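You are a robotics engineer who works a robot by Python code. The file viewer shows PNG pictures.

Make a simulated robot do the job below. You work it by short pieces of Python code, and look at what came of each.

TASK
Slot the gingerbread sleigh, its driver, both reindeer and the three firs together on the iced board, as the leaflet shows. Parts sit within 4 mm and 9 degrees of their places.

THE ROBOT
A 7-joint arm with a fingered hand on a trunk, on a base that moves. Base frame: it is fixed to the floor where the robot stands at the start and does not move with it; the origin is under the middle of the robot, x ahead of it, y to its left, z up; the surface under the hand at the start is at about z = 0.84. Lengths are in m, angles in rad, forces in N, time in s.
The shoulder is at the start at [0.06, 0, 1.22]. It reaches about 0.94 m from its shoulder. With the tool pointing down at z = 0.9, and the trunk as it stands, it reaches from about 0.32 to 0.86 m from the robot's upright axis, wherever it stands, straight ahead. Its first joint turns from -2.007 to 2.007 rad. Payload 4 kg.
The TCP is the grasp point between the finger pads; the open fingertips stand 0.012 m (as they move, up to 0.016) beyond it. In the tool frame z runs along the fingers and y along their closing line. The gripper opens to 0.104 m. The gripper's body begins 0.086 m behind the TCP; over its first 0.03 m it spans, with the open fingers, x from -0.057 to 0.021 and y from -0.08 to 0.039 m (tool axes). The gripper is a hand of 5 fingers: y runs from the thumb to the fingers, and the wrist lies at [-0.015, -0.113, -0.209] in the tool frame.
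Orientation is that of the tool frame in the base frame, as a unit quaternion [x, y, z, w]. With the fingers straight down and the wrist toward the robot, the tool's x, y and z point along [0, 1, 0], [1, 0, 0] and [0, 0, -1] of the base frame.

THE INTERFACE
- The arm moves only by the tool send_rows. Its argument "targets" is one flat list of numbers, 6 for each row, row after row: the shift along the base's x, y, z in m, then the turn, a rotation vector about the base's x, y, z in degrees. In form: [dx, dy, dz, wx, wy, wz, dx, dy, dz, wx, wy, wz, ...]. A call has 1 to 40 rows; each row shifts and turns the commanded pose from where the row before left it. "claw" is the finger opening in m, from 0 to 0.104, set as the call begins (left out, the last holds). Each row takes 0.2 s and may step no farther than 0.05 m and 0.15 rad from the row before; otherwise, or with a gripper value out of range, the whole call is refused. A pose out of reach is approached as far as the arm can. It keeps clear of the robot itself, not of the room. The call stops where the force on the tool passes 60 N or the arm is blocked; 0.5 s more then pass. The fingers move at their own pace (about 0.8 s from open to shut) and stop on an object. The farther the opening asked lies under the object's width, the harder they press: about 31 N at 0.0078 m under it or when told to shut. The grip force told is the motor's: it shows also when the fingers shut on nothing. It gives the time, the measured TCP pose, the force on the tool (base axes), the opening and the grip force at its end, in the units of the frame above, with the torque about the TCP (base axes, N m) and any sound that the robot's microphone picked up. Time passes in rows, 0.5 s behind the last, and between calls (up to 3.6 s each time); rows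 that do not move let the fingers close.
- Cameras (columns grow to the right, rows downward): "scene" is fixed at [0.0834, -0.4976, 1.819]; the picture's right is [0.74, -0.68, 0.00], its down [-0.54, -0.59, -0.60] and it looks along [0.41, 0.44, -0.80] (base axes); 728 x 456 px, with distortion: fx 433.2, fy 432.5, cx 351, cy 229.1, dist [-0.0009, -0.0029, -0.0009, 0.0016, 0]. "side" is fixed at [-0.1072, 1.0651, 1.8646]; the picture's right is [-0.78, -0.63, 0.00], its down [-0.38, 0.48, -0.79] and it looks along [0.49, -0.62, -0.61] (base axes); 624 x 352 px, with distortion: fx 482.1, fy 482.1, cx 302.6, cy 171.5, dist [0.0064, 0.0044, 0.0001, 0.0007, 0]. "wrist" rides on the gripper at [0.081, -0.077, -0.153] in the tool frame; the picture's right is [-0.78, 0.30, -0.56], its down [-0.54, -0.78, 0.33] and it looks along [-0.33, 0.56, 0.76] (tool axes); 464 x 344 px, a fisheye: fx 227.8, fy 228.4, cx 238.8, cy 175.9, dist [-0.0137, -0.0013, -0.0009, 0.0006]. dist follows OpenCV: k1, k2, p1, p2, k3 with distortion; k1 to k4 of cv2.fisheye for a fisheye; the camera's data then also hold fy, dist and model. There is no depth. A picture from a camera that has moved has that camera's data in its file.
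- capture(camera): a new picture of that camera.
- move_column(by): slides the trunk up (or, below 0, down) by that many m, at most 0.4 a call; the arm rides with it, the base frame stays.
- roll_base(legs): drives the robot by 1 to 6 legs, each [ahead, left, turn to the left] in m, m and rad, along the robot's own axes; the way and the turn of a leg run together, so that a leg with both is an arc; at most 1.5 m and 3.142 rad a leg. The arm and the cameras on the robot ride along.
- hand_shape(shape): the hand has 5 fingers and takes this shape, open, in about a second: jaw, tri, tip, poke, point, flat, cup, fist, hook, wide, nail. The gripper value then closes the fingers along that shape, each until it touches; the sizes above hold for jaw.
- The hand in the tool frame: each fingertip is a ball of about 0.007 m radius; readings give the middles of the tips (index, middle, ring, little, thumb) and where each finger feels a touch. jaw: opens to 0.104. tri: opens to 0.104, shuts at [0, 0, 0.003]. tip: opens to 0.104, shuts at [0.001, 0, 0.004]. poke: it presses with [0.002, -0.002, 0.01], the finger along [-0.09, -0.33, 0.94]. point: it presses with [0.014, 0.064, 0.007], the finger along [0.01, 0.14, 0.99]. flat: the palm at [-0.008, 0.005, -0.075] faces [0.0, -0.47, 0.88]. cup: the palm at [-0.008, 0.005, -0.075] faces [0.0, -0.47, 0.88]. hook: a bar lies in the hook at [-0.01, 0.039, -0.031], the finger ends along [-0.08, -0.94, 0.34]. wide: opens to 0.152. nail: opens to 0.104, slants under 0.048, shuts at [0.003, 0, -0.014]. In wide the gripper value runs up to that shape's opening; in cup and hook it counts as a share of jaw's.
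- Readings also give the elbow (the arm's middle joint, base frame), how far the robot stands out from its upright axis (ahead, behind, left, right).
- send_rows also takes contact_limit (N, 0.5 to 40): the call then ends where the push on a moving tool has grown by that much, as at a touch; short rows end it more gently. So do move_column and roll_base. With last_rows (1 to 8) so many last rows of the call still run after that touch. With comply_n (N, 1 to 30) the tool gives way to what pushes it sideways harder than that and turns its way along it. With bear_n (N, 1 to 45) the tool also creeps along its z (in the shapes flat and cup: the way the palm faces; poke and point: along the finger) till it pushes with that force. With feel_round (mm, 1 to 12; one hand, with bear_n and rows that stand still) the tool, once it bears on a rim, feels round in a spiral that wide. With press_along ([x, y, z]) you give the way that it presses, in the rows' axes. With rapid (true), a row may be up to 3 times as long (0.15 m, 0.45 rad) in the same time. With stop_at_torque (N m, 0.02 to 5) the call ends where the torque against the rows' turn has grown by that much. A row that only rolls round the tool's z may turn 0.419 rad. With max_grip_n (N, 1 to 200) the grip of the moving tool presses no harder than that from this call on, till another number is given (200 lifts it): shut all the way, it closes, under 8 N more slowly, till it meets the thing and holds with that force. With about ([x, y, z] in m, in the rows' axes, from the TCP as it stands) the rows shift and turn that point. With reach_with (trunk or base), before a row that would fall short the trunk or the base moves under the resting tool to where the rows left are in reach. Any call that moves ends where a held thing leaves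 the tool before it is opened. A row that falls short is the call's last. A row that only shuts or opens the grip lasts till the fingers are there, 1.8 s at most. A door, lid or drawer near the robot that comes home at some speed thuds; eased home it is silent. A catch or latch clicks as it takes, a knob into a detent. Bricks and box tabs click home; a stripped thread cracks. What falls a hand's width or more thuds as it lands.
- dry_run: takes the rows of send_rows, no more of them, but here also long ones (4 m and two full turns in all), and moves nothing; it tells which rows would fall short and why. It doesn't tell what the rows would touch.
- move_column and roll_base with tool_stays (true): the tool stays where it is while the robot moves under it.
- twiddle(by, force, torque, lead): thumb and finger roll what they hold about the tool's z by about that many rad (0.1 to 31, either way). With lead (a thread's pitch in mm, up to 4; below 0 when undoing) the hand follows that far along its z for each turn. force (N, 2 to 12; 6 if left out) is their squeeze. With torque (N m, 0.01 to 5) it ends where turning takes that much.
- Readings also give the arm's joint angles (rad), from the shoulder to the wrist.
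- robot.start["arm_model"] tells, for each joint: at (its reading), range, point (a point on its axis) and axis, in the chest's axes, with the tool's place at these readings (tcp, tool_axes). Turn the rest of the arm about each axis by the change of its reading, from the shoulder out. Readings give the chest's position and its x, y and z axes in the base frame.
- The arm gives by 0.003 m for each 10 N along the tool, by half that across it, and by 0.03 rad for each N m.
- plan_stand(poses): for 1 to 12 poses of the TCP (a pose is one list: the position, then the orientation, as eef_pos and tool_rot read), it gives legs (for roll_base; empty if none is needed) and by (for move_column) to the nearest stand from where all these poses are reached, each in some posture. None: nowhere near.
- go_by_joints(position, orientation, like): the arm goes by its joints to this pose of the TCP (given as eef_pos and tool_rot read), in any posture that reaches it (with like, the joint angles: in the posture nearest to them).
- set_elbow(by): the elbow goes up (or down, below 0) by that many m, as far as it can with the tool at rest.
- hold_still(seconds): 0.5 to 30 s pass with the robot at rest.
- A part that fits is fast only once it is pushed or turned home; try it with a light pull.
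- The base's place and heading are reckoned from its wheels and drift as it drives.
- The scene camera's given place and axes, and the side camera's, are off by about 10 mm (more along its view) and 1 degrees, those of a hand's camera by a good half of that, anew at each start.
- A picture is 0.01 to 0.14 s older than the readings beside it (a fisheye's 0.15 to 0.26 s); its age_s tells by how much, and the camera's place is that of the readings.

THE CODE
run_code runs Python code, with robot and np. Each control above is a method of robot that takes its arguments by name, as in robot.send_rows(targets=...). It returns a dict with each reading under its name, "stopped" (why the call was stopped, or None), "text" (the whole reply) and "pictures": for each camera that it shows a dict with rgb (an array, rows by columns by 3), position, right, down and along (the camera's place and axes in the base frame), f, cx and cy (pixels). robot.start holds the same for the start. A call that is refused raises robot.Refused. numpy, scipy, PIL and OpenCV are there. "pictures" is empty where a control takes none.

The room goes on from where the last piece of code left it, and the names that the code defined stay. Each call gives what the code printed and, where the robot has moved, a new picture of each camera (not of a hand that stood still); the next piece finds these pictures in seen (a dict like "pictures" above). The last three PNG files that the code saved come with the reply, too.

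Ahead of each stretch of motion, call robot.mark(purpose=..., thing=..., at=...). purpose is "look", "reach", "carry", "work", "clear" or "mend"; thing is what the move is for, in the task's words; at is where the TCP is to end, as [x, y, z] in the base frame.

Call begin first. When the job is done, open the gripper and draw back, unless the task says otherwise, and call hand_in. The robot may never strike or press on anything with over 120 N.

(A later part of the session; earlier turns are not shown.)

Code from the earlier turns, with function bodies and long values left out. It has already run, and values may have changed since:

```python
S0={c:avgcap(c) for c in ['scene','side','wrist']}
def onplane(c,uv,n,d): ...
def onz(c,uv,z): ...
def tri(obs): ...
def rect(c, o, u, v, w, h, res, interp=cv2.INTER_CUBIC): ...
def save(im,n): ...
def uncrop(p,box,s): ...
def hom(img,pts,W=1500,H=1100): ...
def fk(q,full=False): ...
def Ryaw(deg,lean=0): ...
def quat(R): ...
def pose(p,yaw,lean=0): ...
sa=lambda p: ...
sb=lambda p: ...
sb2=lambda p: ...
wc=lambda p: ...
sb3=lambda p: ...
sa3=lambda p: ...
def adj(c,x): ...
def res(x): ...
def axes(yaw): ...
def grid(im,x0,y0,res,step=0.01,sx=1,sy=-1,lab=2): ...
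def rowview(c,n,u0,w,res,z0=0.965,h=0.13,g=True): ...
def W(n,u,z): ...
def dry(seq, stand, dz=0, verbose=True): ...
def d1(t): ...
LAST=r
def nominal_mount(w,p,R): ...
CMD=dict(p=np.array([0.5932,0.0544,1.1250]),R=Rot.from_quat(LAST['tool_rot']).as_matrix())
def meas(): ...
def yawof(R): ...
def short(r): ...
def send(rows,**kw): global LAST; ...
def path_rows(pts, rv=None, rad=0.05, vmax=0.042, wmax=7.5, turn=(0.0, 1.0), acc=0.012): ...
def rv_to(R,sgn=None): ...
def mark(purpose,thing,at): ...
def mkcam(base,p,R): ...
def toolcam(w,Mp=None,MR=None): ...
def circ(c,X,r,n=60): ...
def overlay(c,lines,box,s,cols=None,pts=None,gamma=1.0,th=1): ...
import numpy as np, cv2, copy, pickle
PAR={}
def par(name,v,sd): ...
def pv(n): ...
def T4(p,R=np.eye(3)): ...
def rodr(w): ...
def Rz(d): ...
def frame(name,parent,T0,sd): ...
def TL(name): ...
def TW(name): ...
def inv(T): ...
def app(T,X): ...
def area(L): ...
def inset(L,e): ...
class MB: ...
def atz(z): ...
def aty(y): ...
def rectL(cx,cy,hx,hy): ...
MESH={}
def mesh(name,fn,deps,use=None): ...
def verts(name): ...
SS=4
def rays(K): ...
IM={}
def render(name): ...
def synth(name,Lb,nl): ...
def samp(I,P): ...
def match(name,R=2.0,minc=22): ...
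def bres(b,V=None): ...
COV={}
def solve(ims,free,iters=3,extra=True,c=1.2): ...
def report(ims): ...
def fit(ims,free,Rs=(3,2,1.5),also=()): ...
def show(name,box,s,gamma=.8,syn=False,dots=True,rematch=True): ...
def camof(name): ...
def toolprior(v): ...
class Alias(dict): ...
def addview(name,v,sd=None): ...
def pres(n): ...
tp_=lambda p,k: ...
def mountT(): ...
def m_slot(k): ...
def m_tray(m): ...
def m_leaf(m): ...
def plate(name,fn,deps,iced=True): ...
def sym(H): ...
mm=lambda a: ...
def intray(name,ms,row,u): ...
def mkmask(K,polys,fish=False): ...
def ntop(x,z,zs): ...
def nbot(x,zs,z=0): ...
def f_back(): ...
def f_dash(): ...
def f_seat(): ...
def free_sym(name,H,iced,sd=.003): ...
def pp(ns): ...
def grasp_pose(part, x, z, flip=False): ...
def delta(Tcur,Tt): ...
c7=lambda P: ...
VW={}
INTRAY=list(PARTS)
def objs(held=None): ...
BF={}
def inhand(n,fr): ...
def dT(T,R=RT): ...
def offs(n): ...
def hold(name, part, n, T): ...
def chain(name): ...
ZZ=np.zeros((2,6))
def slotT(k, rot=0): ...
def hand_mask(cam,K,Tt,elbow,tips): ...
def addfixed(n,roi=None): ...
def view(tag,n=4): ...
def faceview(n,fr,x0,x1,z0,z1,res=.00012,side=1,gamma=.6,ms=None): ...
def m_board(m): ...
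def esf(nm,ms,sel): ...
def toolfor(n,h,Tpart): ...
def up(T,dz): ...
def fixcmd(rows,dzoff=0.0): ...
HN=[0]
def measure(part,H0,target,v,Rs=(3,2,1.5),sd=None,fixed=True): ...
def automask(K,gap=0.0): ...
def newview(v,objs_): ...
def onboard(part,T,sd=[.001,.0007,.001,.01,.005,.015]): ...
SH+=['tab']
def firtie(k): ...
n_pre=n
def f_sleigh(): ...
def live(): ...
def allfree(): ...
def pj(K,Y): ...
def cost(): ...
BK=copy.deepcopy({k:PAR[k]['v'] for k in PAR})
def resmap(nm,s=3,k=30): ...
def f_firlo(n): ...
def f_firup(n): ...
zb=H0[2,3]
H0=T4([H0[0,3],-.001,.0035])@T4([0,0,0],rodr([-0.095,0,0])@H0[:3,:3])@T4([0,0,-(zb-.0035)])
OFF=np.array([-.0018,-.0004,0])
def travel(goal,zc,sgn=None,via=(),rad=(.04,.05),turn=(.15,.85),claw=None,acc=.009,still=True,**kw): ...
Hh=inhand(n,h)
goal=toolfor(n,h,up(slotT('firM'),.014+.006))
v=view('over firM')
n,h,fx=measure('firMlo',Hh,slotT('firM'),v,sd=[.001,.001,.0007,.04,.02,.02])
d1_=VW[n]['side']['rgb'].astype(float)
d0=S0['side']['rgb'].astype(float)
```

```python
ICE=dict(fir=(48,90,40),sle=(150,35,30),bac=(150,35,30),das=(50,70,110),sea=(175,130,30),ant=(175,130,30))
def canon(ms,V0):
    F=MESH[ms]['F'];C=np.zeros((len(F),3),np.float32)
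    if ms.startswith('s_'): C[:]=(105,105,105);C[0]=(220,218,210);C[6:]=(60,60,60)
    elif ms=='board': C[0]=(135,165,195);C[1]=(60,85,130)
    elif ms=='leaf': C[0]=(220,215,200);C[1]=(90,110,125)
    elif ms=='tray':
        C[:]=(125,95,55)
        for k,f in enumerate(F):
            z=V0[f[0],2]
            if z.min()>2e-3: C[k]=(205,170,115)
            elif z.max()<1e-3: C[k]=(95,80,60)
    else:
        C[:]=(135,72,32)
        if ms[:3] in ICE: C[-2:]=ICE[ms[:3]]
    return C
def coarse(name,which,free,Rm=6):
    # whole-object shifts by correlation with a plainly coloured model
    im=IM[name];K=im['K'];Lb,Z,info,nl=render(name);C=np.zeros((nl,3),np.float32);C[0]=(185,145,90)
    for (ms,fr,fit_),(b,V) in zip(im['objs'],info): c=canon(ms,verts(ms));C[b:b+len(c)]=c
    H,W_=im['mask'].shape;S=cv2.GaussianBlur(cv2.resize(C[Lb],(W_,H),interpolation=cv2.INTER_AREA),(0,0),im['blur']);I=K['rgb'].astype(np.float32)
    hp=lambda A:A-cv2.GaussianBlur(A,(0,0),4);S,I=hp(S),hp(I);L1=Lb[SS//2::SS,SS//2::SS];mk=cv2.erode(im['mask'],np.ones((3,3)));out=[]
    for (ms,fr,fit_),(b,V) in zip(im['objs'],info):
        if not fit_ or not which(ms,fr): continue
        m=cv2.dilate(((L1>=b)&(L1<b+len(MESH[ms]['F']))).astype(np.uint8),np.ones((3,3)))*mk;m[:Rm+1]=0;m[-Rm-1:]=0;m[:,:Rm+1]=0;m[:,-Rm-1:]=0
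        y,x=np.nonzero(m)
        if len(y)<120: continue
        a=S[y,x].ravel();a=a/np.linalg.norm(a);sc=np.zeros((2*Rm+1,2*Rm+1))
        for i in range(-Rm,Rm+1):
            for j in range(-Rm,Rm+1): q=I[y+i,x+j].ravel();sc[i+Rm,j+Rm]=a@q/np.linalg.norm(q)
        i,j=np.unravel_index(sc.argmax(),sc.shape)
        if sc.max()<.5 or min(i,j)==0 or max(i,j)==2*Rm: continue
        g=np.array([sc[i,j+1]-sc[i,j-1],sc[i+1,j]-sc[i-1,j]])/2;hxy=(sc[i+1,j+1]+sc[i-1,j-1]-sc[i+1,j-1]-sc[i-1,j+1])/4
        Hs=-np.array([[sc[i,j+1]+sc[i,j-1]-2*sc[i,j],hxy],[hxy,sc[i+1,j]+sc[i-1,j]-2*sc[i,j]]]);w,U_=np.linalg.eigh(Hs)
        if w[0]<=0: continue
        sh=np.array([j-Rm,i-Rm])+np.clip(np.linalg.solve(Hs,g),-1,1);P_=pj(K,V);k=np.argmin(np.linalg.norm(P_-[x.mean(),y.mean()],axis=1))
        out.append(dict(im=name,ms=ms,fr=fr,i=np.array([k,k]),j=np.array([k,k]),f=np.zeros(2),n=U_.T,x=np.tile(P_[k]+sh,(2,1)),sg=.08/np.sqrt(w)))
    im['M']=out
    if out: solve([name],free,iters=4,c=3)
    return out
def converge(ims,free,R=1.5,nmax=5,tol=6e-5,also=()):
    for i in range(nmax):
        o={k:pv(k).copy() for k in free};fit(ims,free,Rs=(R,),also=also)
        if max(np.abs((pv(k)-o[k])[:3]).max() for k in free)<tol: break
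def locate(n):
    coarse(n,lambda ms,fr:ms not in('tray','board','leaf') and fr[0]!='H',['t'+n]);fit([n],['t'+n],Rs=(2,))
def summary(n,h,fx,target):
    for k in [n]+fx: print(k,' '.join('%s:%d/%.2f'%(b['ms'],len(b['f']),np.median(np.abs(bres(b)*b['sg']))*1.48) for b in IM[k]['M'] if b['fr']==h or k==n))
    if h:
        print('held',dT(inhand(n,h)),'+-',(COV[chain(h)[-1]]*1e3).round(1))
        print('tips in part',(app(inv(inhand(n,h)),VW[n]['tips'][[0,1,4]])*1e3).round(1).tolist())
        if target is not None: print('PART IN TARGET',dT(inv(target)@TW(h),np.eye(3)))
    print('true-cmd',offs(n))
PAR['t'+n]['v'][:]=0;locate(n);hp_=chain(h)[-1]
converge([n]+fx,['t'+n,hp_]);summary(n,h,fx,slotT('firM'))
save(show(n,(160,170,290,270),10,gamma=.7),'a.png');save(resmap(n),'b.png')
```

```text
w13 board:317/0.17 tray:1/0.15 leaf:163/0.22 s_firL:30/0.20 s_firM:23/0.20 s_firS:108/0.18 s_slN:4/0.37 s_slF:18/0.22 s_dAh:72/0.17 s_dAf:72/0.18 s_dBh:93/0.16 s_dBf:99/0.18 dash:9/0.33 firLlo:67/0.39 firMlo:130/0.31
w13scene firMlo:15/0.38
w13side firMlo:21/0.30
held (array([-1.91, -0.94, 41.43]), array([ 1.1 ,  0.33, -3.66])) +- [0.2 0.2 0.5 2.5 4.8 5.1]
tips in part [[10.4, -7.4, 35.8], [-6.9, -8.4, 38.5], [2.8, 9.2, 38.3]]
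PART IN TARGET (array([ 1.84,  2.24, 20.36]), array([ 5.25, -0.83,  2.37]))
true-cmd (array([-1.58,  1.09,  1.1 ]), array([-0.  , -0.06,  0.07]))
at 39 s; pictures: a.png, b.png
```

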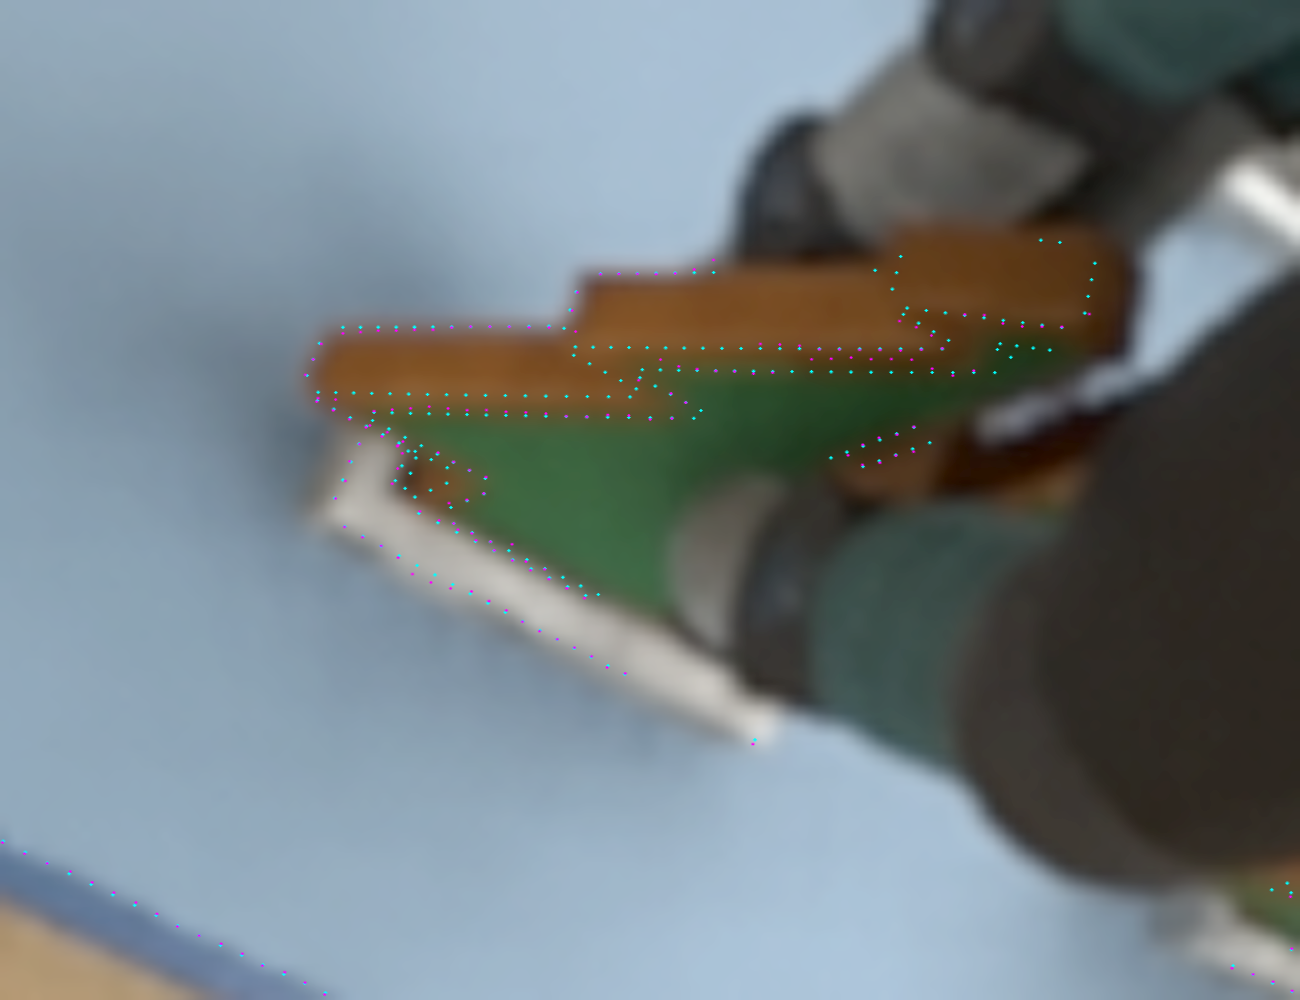

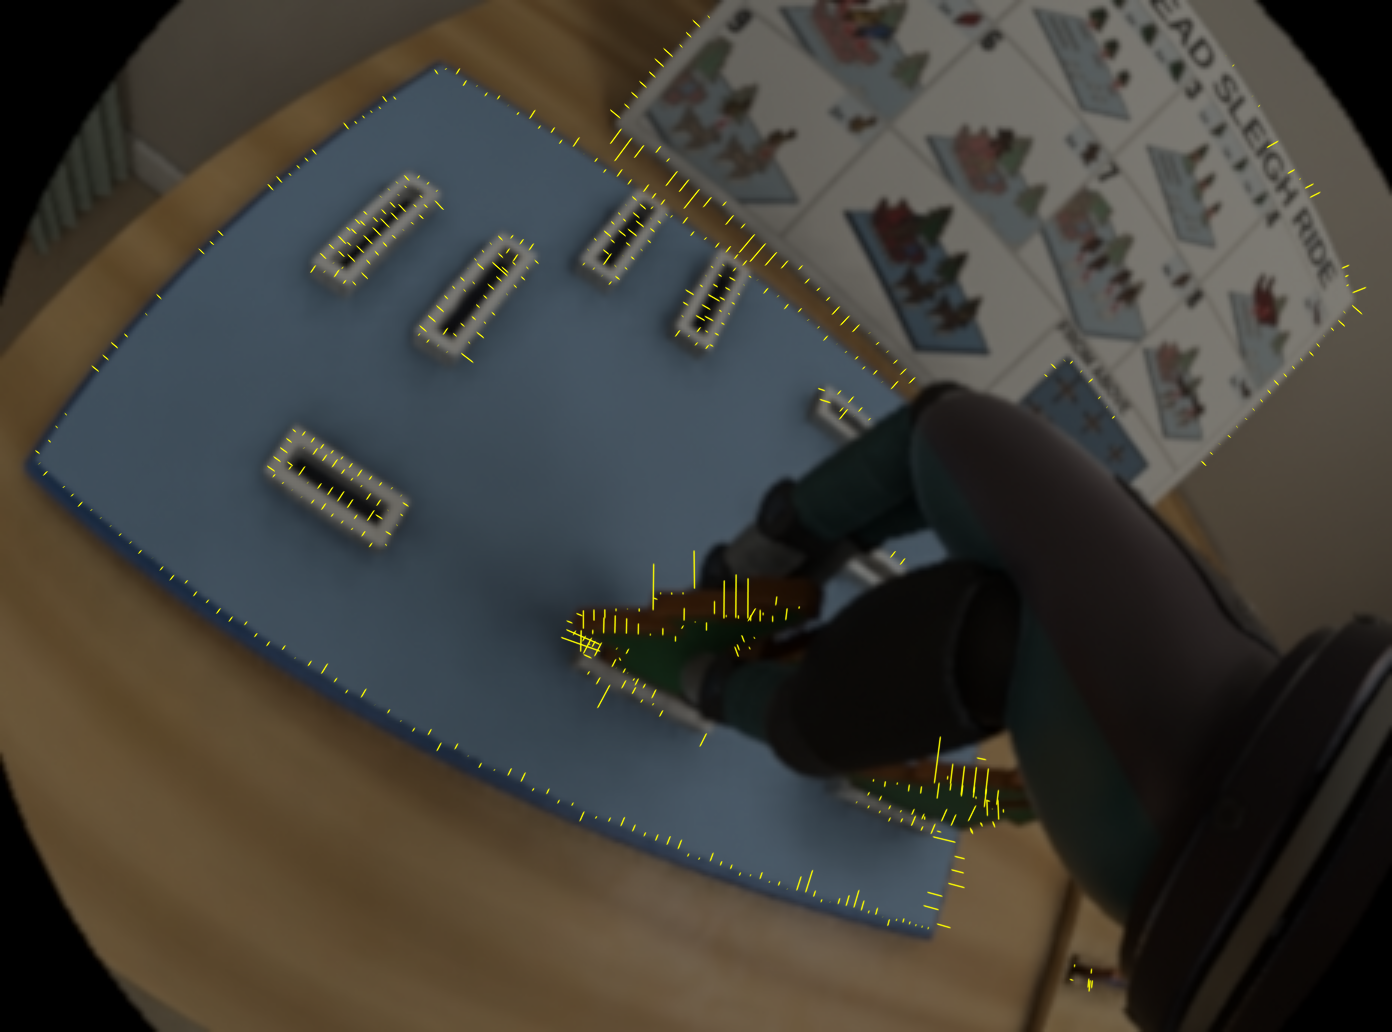

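```python
def measure(part,H0,target,v,sd=(.001,.001,.0007,.04,.012,.03),fixed=True,box=(150,170,300,275),name='a.png'):
    n=newview(v,objs());HN[0]+=1;nm='h%d'%HN[0];h=hold(nm,part,n,H0);PAR['H'+nm]['sd'][:]=sd
    locate(n);coarse(n,lambda ms,fr:fr==h,['H'+nm]);fx=addfixed(n) if fixed else []
    fit([n]+fx,['t'+n,'H'+nm],Rs=(2.5,));converge([n]+fx,['t'+n,'H'+nm]);summary(n,h,fx,target)
    if name: save(show(n,box,9,gamma=.7,rematch=False),name)
    return n,h,fx
def align(n,h,Tp,vmax=.006):
    goal=toolfor(n,h,Tp);dp,dw=delta(TW('t'+n),goal);print('move',(dp*1e3).round(2),dw.round(2))
    return path_rows([CMD['p']+dp],dw,vmax=vmax,acc=.004,wmax=2.5)
send(np.vstack([align(n,h,up(slotT('firM'),.0165)),ZZ]))
v=view('just over firM')
n,h,fx=measure('firMlo',inhand(n,h),slotT('firM'),v)
```

```text
move [-1.61 -1.18 -3.69] [-1.31 -5.15 -2.37]
t 40.3 stop None p [0.617  0.3893 0.9076] meas-cmd mm [-1.3 -1.  -0.7] deg [ 0.19 -0.01  0.02] F [-0.4, 0.0, 0.7] T [0.03, 0.03, -0.04] gap 0.0 grip 6.7
    mean force: [0.11, -0.26, -0.25]
    fingertips: [[0.0088, 0.0065, 0.0057], [-0.0085, 0.0086, 0.0031], [-0.0249, -0.0044, -0.0643], [-0.0373, -0.0049, -0.0707], [0.0001, -0.0096, 0.0029]]
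    touch: [[0.0093, 0.0026, 0.0051], [-0.0087, 0.0026, 0.0041], -, -, [0.0012, -0.0057, 0.0032]]
    joint angles: [-1.377, 1.07, -0.695, 1.843, 0.525, 0.019, 0.592]
    joints allow a turn about the tool's z of: [2.793, -1.222]
w14 board:335/0.16 tray:2/0.28 leaf:165/0.25 s_firL:27/0.19 s_firM:29/0.27 s_firS:110/0.14 s_slN:3/0.21 s_slF:12/0.17 s_dAh:68/0.23 s_dAf:69/0.18 s_dBh:93/0.19 s_dBf:95/0.13 dash:4/0.35 firLlo:49/0.24 firMlo:109/0.33
w14scene firMlo:17/0.25
w14side firMlo:17/0.14
held (array([-2.09, -1.32, 42.3 ]), array([ 1.59,  0.55, -2.75])) +- [0.2 0.2 0.5 2.5 4.6 5.4]
tips in part [[10.9, -7.3, 36.7], [-6.5, -8.5, 39.5], [3.0, 9.3, 39.1]]
PART IN TARGET (array([-1.5 ,  0.57, 14.12]), array([ 0.67, -0.24, -0.95]))
true-cmd (array([-1.75, -0.25, -0.41]), array([0.  , 0.12, 0.04]))
at 40 s; pictures: scene, wrist, side, a.png
```

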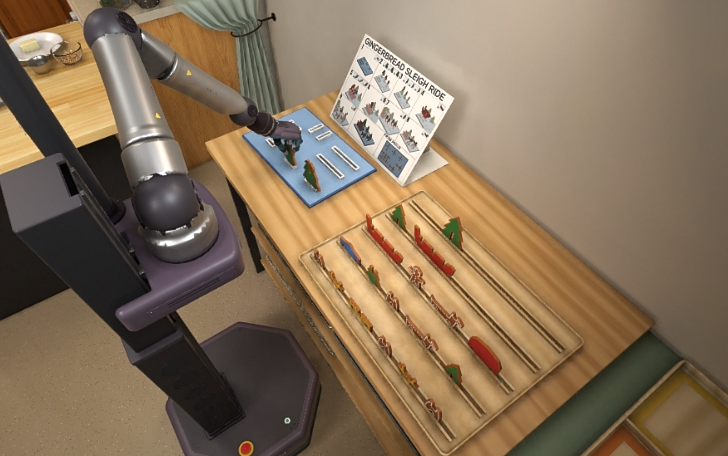

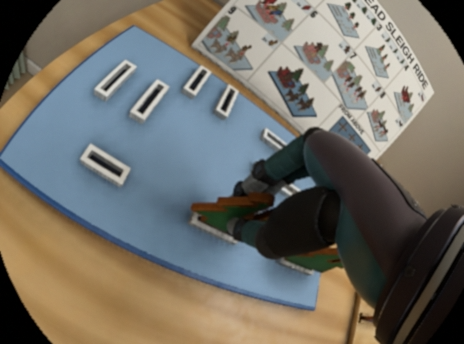

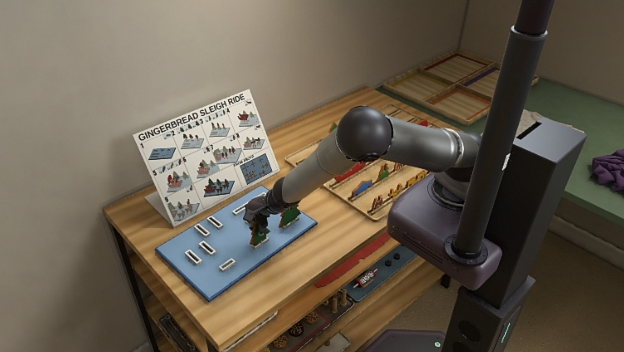

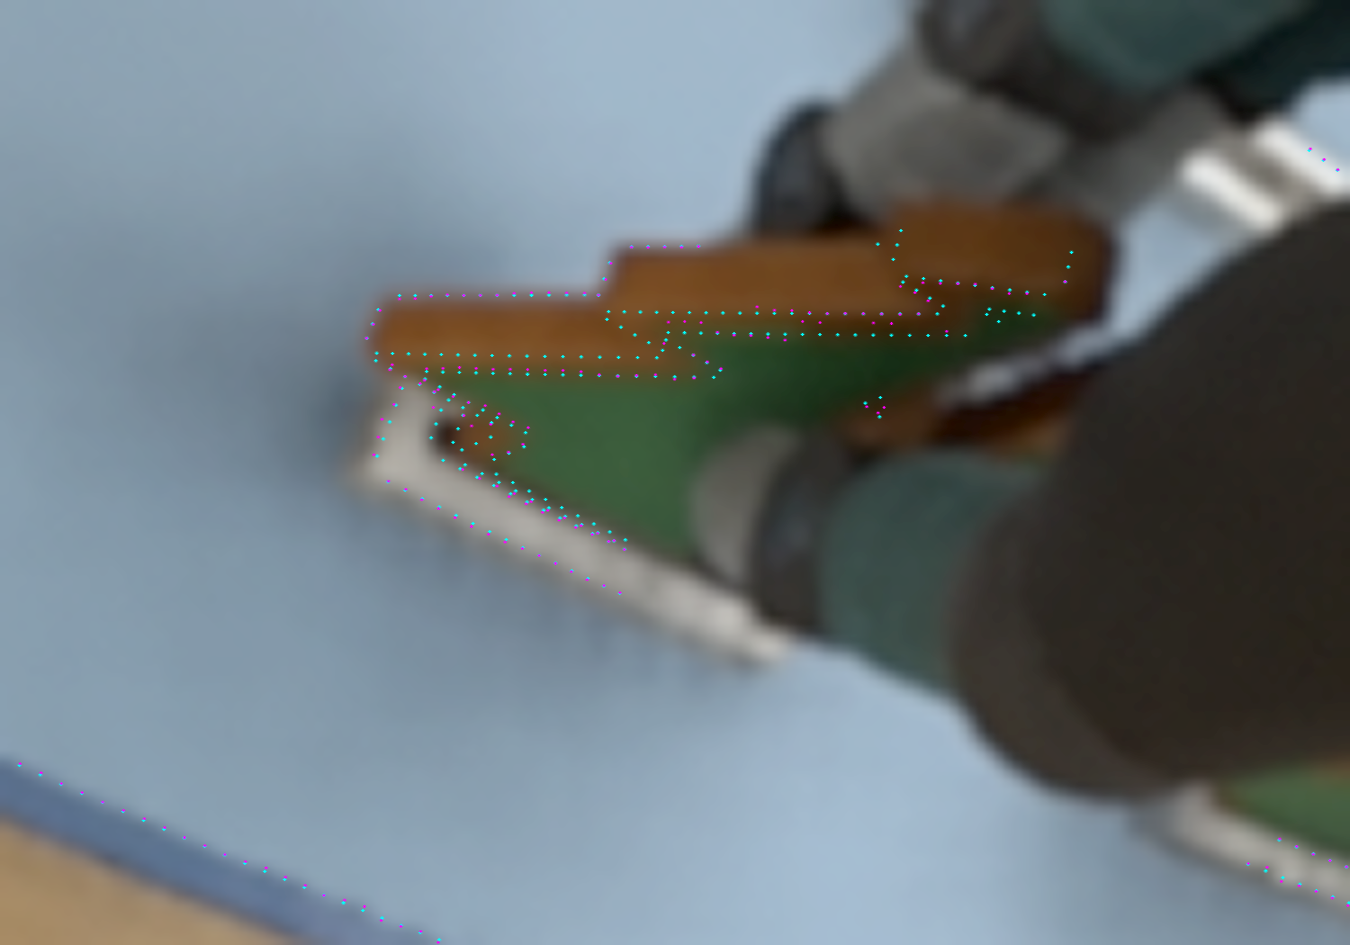

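```python
def insert(T,dxy,dyaw,depth,first=4,limit=3.0,lift=0.0,dw=(0,0,0),fast=.002,last=4):
    dp=T[:3,:3]@np.array([dxy[0],dxy[1],0])*1e-3+[0,0,lift*1e-3]
    rows=[np.r_[dp,np.array(dw)+[0,0,dyaw]],np.zeros(6)] if np.abs(dp).max()>1e-4 or abs(dyaw)>.2 else []
    mid=max(0,depth-first-last)*1e-3;k=int(np.ceil(mid/fast))
    rows+=[[0,0,-.001,0,0,0]]*first+([[0,0,-mid/k,0,0,0]]*k if k else [])+[[0,0,-.001,0,0,0]]*last
    z0=CMD['p'][2];zm=LAST['eef_pos'][2];r=send(rows,contact_limit=limit)
    if r['stopped']: fixcmd(rows,0)
    print('went down by (reading) %.1f mm'%((zm-LAST['eef_pos'][2])*1e3));return r
insert(slotT('firM'),(1.25,-.7),.7,17,lift=.5)
v=view('in firM')
n,h,fx=measure('firMlo',inhand(n,h),slotT('firM'),v)
```

```text
t 43.9 stop stopped in row 15: the force on the tool changed by as much as was asked; the commanded pose now lies on the row's line, as far along as the tool got p [0.6183 0.3907 0.8957] meas-cmd mm [ -0.    0.4 -12.6] deg [0.03 0.16 0.76] F [-0.7, -0.3, -0.5] T [0.02, 0.01, -0.04] gap 0.0 grip 6.6
    fingertips: [[0.0088, 0.0065, 0.0057], [-0.0085, 0.0086, 0.0031], [-0.0249, -0.0044, -0.0643], [-0.0373, -0.0049, -0.0707], [0.0017, -0.01, 0.003]]
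    touch: [[0.0095, 0.0025, 0.0051], [-0.0085, 0.0027, 0.0041], -, -, [0.0008, -0.0043, 0.0034]]
    joint angles: [-1.353, 1.093, -0.665, 1.827, 0.52, -0.007, 0.586]
    joints allow a turn about the tool's z of: [2.793, -1.222]
    stopped in row 15: the force on the tool changed by as much as was asked; the commanded pose now lies on the row's line, as far along as the tool got
went down by (reading) 11.9 mm
w15 board:347/0.15 leaf:163/0.21 s_firL:32/0.17 s_firM:20/0.33 s_firS:117/0.12 s_slN:4/0.32 s_slF:25/0.24 s_dAh:66/0.21 s_dAf:67/0.16 s_dBh:94/0.16 s_dBf:97/0.10 firLlo:43/0.33 firMlo:106/0.33
w15scene firMlo:15/0.24
w15side firMlo:10/0.27
held (array([-2.13, -1.34, 42.37]), array([ 2.04,  0.43, -3.1 ])) +- [0.3 0.3 0.6 3.7 5.4 7.2]
tips in part [[10.8, -7.1, 36.8], [-6.6, -8.2, 39.6], [4.6, 9.8, 39.0]]
PART IN TARGET (array([-0.46, -0.57,  1.7 ]), array([ 1.16, -0.09,  0.16]))
true-cmd (array([-1.32, -0.41, -0.15]), array([-0.04,  0.16,  0.09]))
at 44 s; pictures: scene, wrist, side, a.png
```

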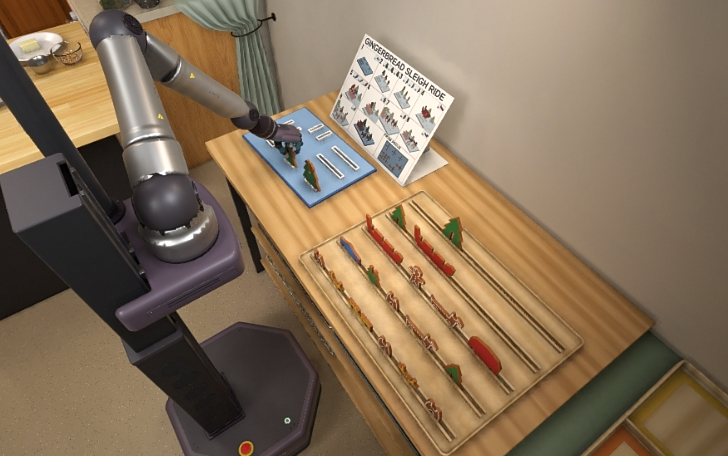

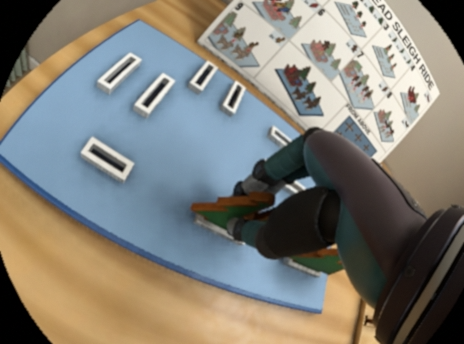

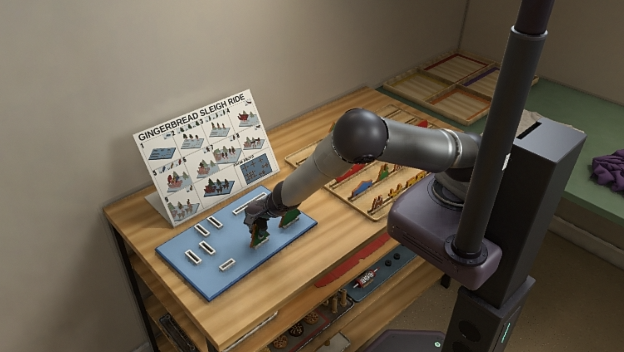

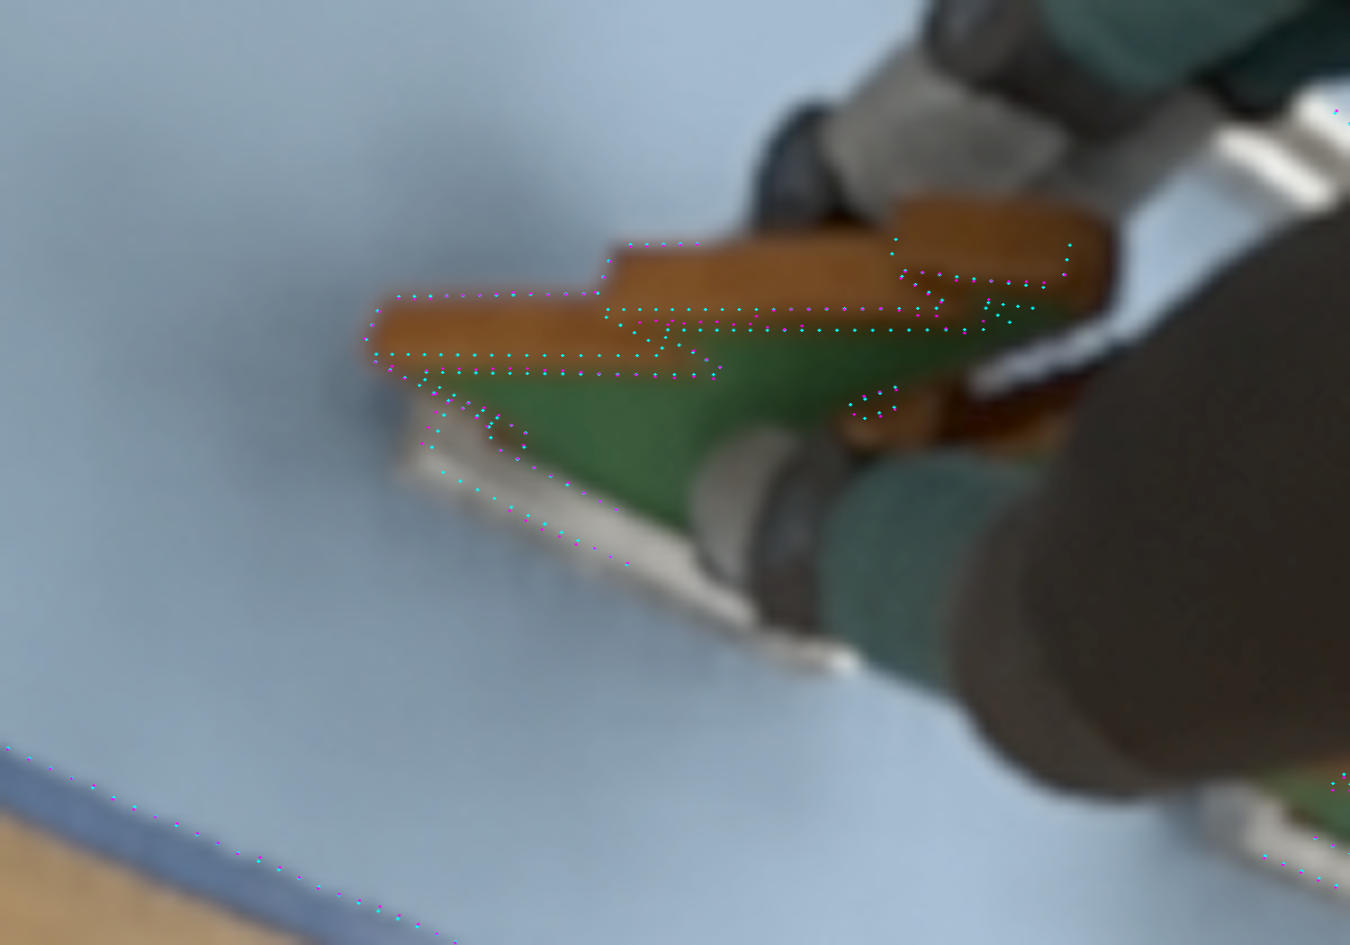

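```python
def release(part,T,name,claw=.026,sd=[.001,.0007,.001,.01,.005,.015],nz=3):
    mark('clear',name,CMD['p']+OFF);send(np.zeros((nz,6)),claw=claw)
    onboard(part,T,sd);v=view('released '+part,1)
    n=newview(v,objs());locate(n);return n
def settle_fit(n,parts,box=(150,170,300,275),name='a.png',fixed=True):
    fx=addfixed(n) if fixed else [];fr=['t'+n]+[BF[p] for p in parts];fit([n]+fx,fr,Rs=(2.5,));converge([n]+fx,fr,nmax=3);summary(n,None,[],None);pp(fr[1:])
    if name: save(show(n,box,9,gamma=.7,rematch=False),name)
n=release('firMlo',up(slotT('firM'),.002),'medium fir, lower half');settle_fit(n,['firMlo'])
G=grasp_pose('firSlo',0,.033)
mark('reach','small fir, lower half',G[:3,3])
travel(up(G,.058),1.0,rad=(.04,.05),acc=.012)
v=view('hover firS lo')
def look(v,parts,shapes=(),also=(),box=(150,170,300,275),name='b.png'):
    n=newview(v,objs());locate(n);fr=['t'+n]+['T'+p for p in parts]+list(shapes)
    converge([n],fr,nmax=3,also=list(also));summary(n,None,[],None);pp(fr[1:])
    if name: save(show(n,box,9,gamma=.7,rematch=False),name)
    return n
n=look(v,['firSlo'],['firSlo'],also=['sd0','sc0','w0','w1','w5'])
```

```text
t 45.5 stop None p [0.6184 0.3907 0.8956] meas-cmd mm [-0.7 -0.8 -0.1] deg [0.03 0.16 0.06] F [0.4, -0.5, 0.2] T [-0.05, 0.01, 0.02] gap 0.0278 grip 0.0
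    mean force: [0.06, -0.16, 0.16]
    fingertips: [[0.0085, 0.0198, 0.0044], [-0.0079, 0.0207, 0.0036], [-0.0255, -0.0068, -0.0558], [-0.0362, -0.0076, -0.0615], [0.0, -0.0217, 0.003]]
    touch: [-, -, [-0.0204, -0.0016, -0.0342], -, -]
    joint angles: [-1.353, 1.093, -0.665, 1.827, 0.52, -0.009, 0.586]
    joints allow a turn about the tool's z of: [2.793, -1.222]
w16 board:345/0.17 leaf:169/0.18 s_firL:22/0.15 s_firM:22/0.22 s_firS:117/0.12 s_slN:5/0.20 s_slF:20/0.23 s_dAh:66/0.26 s_dAf:68/0.22 s_dBh:91/0.20 s_dBf:97/0.15 dash:1/0.28 firLlo:24/0.19 firMlo:167/0.37
true-cmd (array([-1.01, -0.41, -0.27]), array([-0.05,  0.15,  0.11]))
BfirMlo [-0.4 -0.8  0.4  0.5  4.  -5.5] +- [0.2 0.2 0.4 2.8 3.3 3.8]
rows 19
t 50.5 stop None p [ 0.5078 -0.0967  0.9393] meas-cmd mm [ 0.7 -0.6 -0.9] deg [-0.06  0.25  0.21] F [0.1, 0.6, 0.7] T [0.01, -0.02, 0.03] gap 0.0278 grip 0.0
    mean force: [0.09, -0.16, -0.1]
    fingertips: [[0.0085, 0.0198, 0.0044], [-0.0079, 0.0207, 0.0036], [-0.0245, -0.0072, -0.0552], [-0.0362, -0.0076, -0.0615], [0.0, -0.0217, 0.003]]
    joint angles: [0.436, 0.719, -0.269, 2.194, -1.035, -0.609, 0.517]
    joints allow a turn about the tool's z of: [4.363, -5.411]
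w17 board:59/0.28 tray:939/0.35 leaf:48/0.15 s_slN:13/0.29 s_slF:9/0.19 firLup:170/0.27 firMup:164/0.30 firSlo:116/0.30 firSup:39/0.21 sleigh:284/0.24 sleigh:134/0.24 dash:156/0.21 seat:129/0.45
true-cmd (array([-0.83, -2.12, -0.16]), array([-0.1 ,  0.13,  0.25]))
TfirSlo [-2.3  0.3  0.   5.   0.  -0. ] +- [0.1 0.2 0.  2.8 0.  2.9]
firSlo [16.9 12.7 29.4 39.2 18.7 22.5 63.2 10.6 15.6 69.7  6.3 40.8] +- [0.3 0.6 0.3 0.5 0.4 0.2 0.4 0.4 0.2 0.4 0.5 0.4]
at 51 s; pictures: scene, wrist, side, a.png, b.png
```

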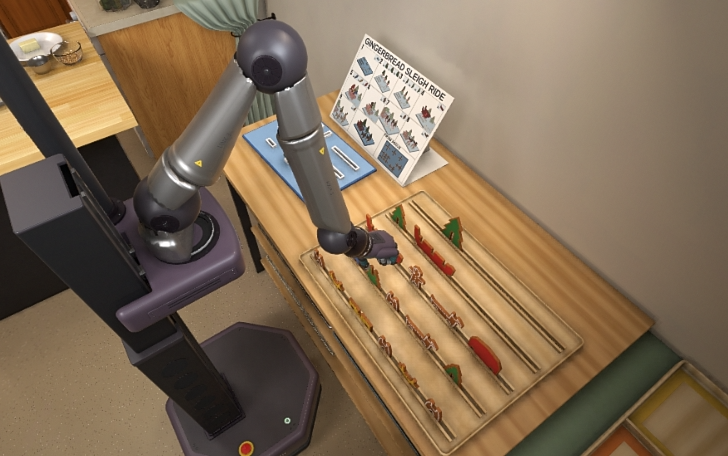

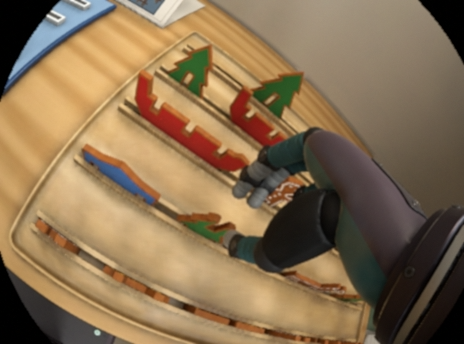

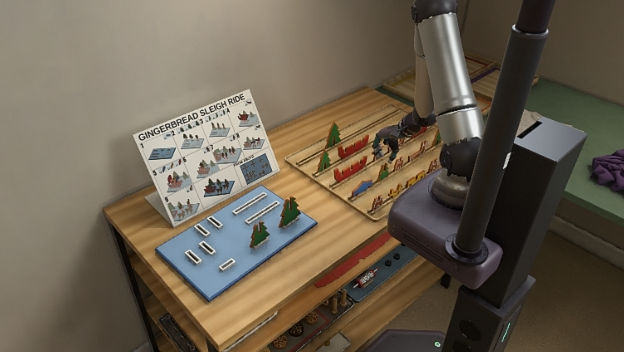

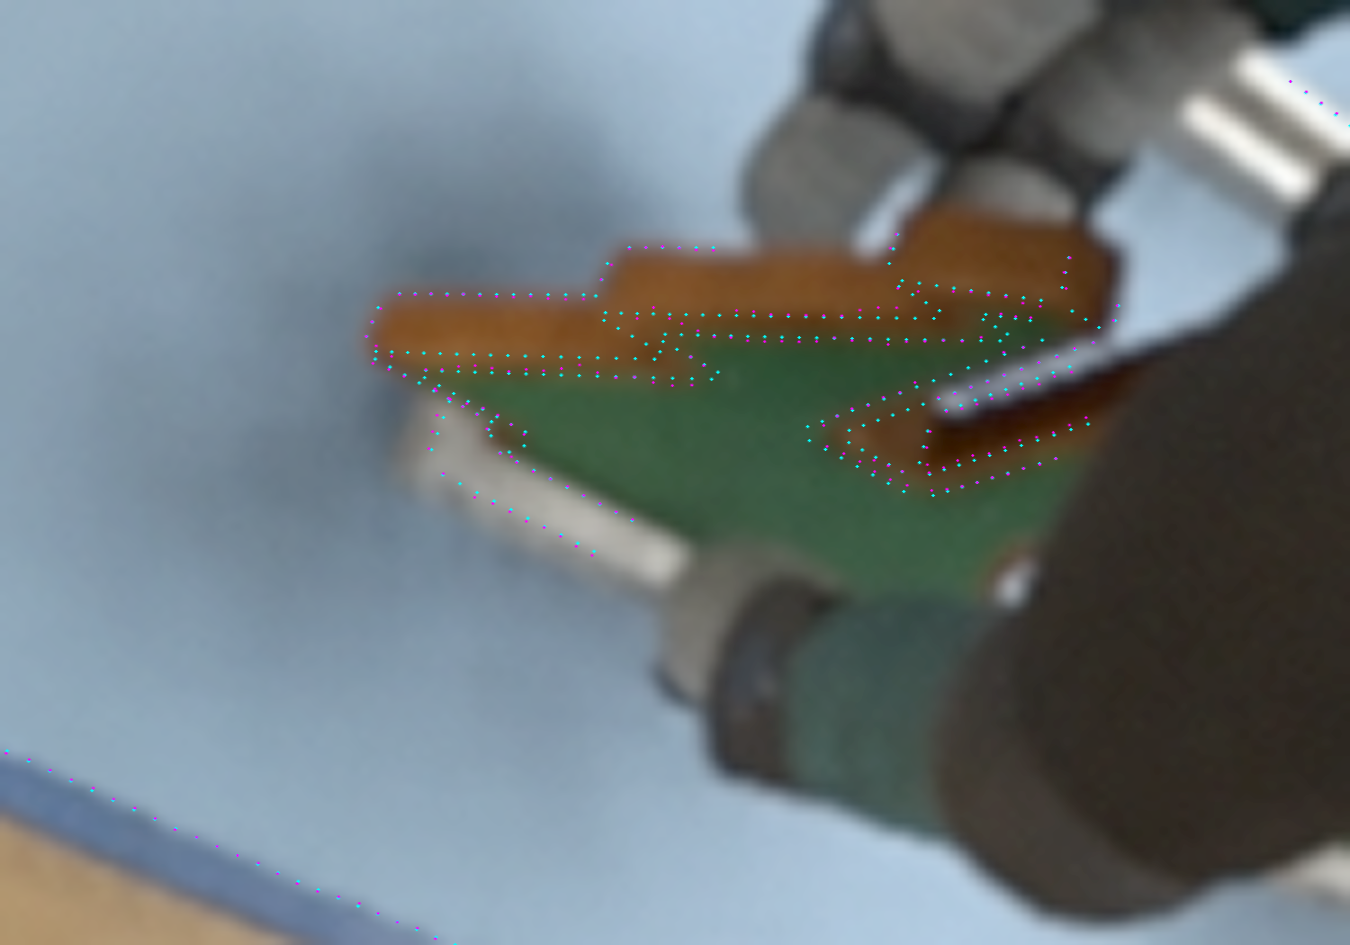

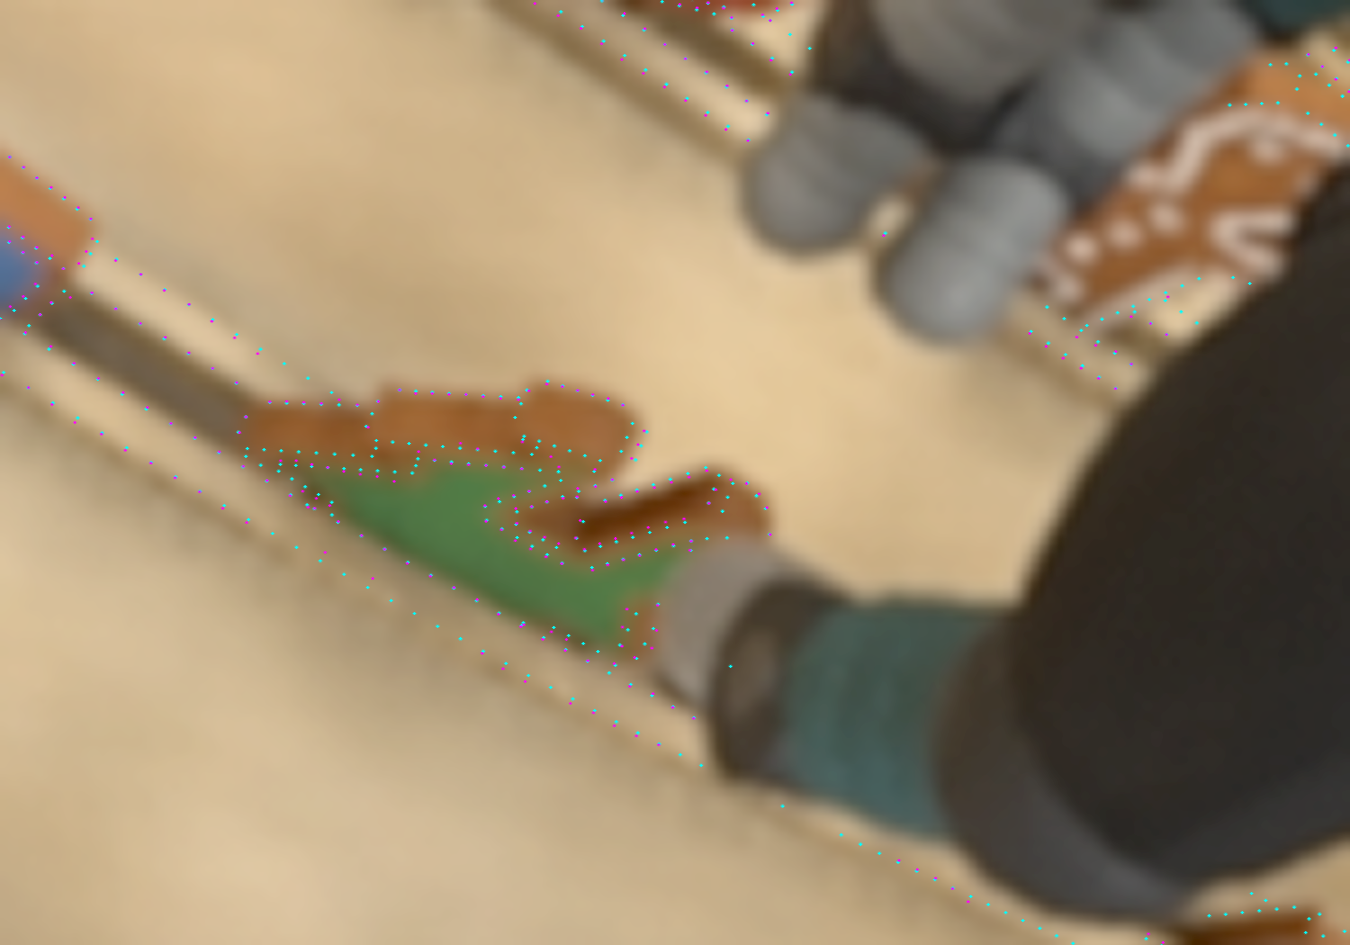

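```python
YP=-.0011
def grasp_pose(part,x,z,flip=False):
    T=TW('T'+part);p=app(T,[x,0,z+.0036]);yaw=np.degrees(np.arctan2(-T[0,0],T[1,0]));R=Ryaw(yaw+(180 if flip else 0))
    return T4(p-R[:,1]*YP,R)
def descend(n,G):
    dp,dw=delta(TW('t'+n),G);print('down',(dp*1e3).round(1),dw.round(2));c=CMD['p'].copy()
    rows=path_rows([c+[dp[0],dp[1],dp[2]*.4],c+dp],dw,rad=.02,vmax=.022,acc=.009,turn=(0,.6))
    return send(np.vstack([rows,ZZ]))
G=grasp_pose('firSlo',0,.032);descend(n,G)
v=view('at firS lo');n=look(v,['firSlo'],['firSlo'],also=['sd0','sc0','w0','w1','w5',n]);n_pre=n
print('part in tool',dT(inhand(n,'TfirSlo')))
```

```text
down [  0.1   1.7 -58.5] [ 0.1  -0.13 -0.4 ]
t 51.8 stop None p [ 0.5082 -0.0953  0.881 ] meas-cmd mm [ 1.  -0.8 -0.7] deg [0.   0.37 0.12] F [0.2, 0.1, -0.6] T [0.0, -0.02, 0.01] gap 0.0278 grip 0.0
    mean force: [-0.13, 0.0, -0.33]
    fingertips: [[0.0085, 0.0198, 0.0044], [-0.0079, 0.0207, 0.0036], [-0.0245, -0.0072, -0.0552], [-0.0362, -0.0076, -0.0615], [0.0, -0.0217, 0.003]]
    joint angles: [0.414, 0.925, -0.272, 2.14, -0.84, -0.712, 0.363]
    joints allow a turn about the tool's z of: [4.363, -5.411]
w18 tray:819/0.37 firLup:178/0.31 firMup:216/0.42 firSlo:149/0.38 sleigh:362/0.30 sleigh:149/0.32 dash:210/0.60 seat:127/0.45
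true-cmd (array([ 0.93, -0.63, -0.83]), array([-0.17,  0.28,  0.13]))
TfirSlo [-2.3  0.3  0.   4.9  0.  -1.9] +- [0.1 0.1 0.  2.6 0.  2.6]
firSlo [16.7 13.8 29.5 38.8 18.8 22.9 62.9 10.4 15.5 69.4  6.6 40.4] +- [0.2 0.4 0.2 0.3 0.3 0.2 0.4 0.3 0.2 0.3 0.2 0.3]
part in tool (array([-1.74, -2.56, 34.95]), array([ 0.03,  0.11, -0.02]))
at 52 s; pictures: scene, wrist, side, b.png
```

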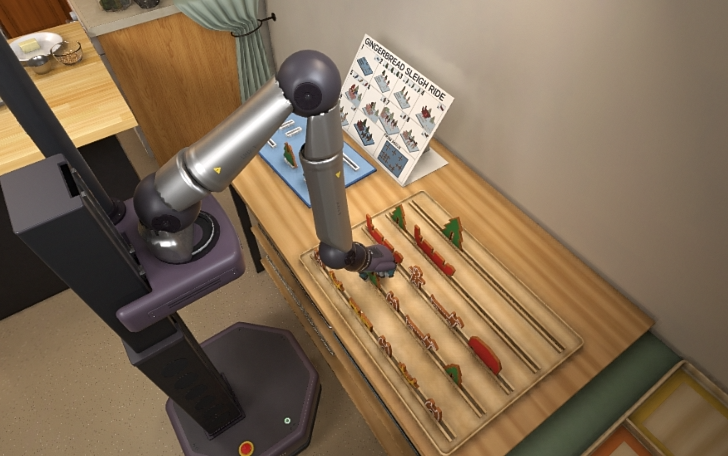

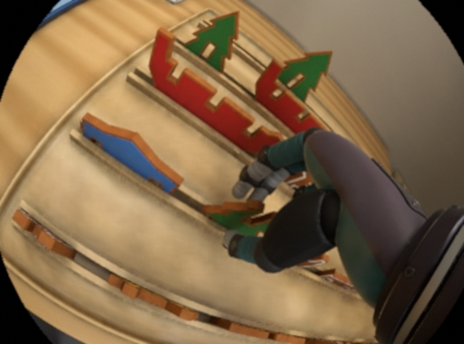

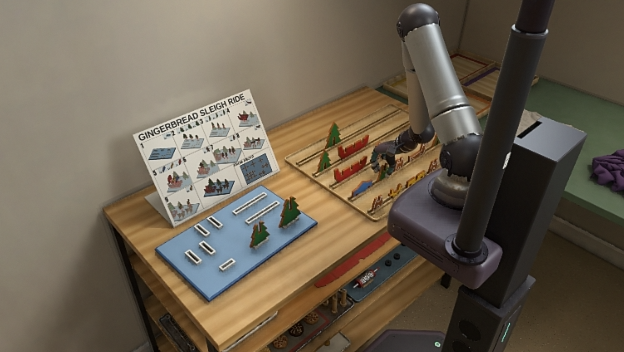

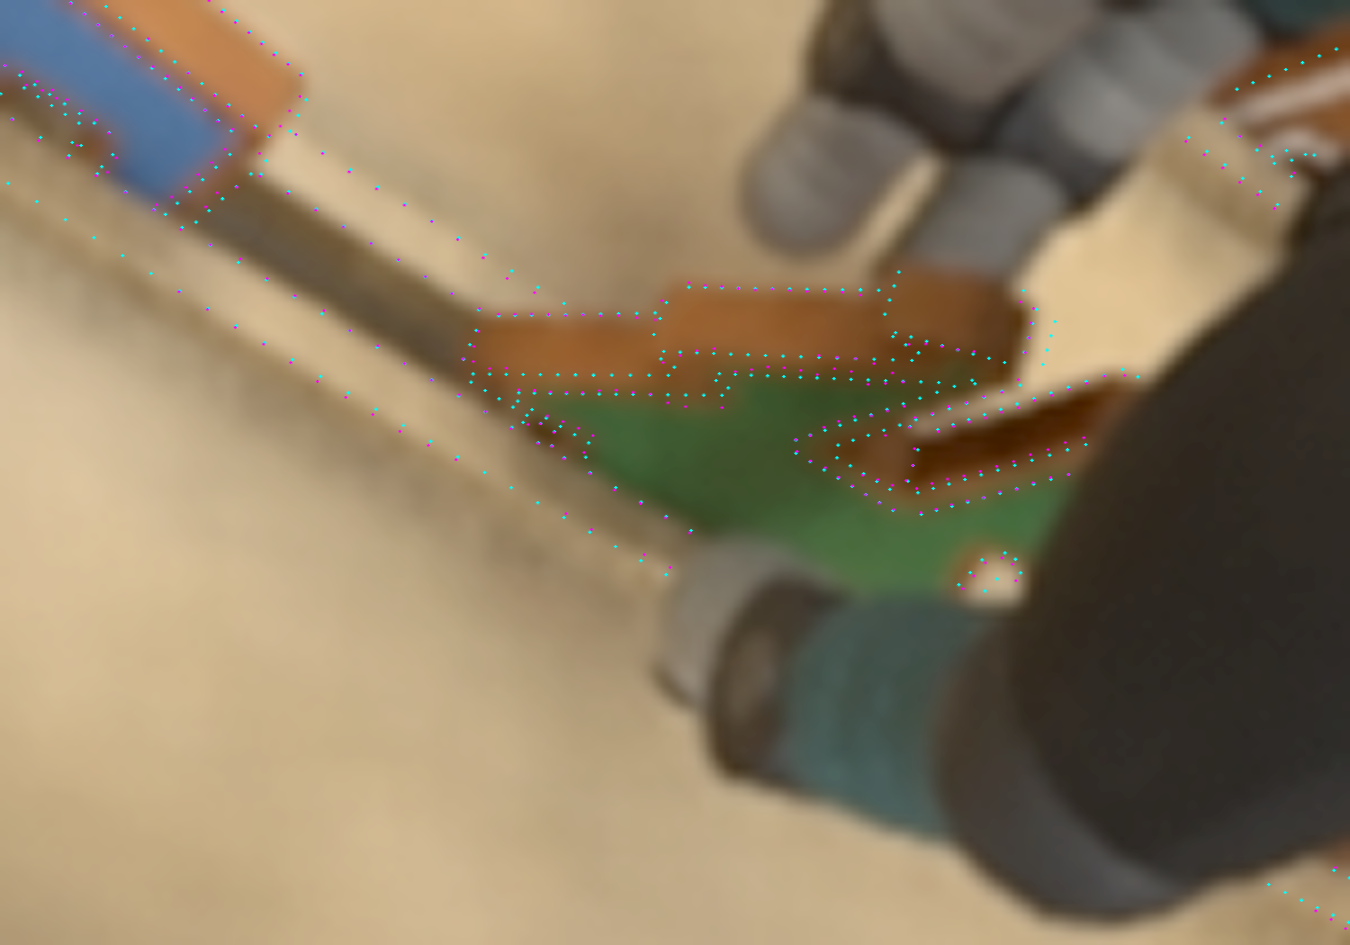

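```python
def grip(n,part,x=0,force=7,fixx=True):
    H=inhand(n,'T'+part);q=app(H,[x,0,H[2,3]-.0036]);R=TW('t'+n)[:3,:3];d=R@np.array([q[0] if fixx else 0,q[1]-YP,0]);print('shift',(d*1e3).round(1))
    if np.linalg.norm(d)<.0006: d*=0
    send([np.r_[d,0,0,0]]+[np.zeros(6)]*(5 if d.any() else 0),claw=0.0,max_grip_n=force)
    if LAST['grip_force']<force*.6: send(np.zeros((2,6)))
    INTRAY.remove(part);H0=T4(-R.T@d)@H;v=view('closed '+part)
    return measure(part,H0,None,v,sd=(.0007,.001,.0004,.05,.012,.02),fixed=False)
n,h,fx=grip(n,'firSlo')
Hg=inhand(n,h)
```

```text
shift [-1.7 -1.6  0. ]
t 53.6 stop None p [ 0.5058 -0.0974  0.8804] meas-cmd mm [ 0.3 -1.4 -1.3] deg [0.   0.37 0.12] F [1.1, 0.6, 1.0] T [0.01, 0.0, 0.01] gap 0.0038 grip 6.5
    mean force: [0.35, -0.12, 0.34]
    fingertips: [[0.0083, 0.0064, 0.004], [-0.009, 0.0057, 0.0048], [-0.0248, -0.0073, -0.0587], [-0.0355, -0.0077, -0.0656], [0.0006, -0.0115, 0.0027]]
    touch: [[0.0096, 0.0017, 0.0043], [-0.0093, 0.0025, 0.0043], -, -, [0.0011, -0.0045, 0.0019]]
    joint angles: [0.422, 0.929, -0.274, 2.138, -0.846, -0.717, 0.361]
    joints allow a turn about the tool's z of: [4.363, -5.411]
w19 tray:853/0.38 firLup:175/0.28 firMup:211/0.39 sleigh:392/0.29 sleigh:151/0.31 dash:220/0.47 seat:149/0.39 firSlo:93/0.57
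held (array([-0.23, -0.44, 34.94]), array([-2.01,  0.3 ,  1.76])) +- [0.3 0.3 0.4 4.5 6.2 7.7]
tips in part [[8.9, -7.6, 30.6], [-8.4, -7.5, 29.9], [0.7, 9.9, 32.6]]
true-cmd (array([ 0.67, -0.81, -2.19]), array([-0.17,  0.23,  0.1 ]))
at 54 s; pictures: scene, wrist, side, a.png
```

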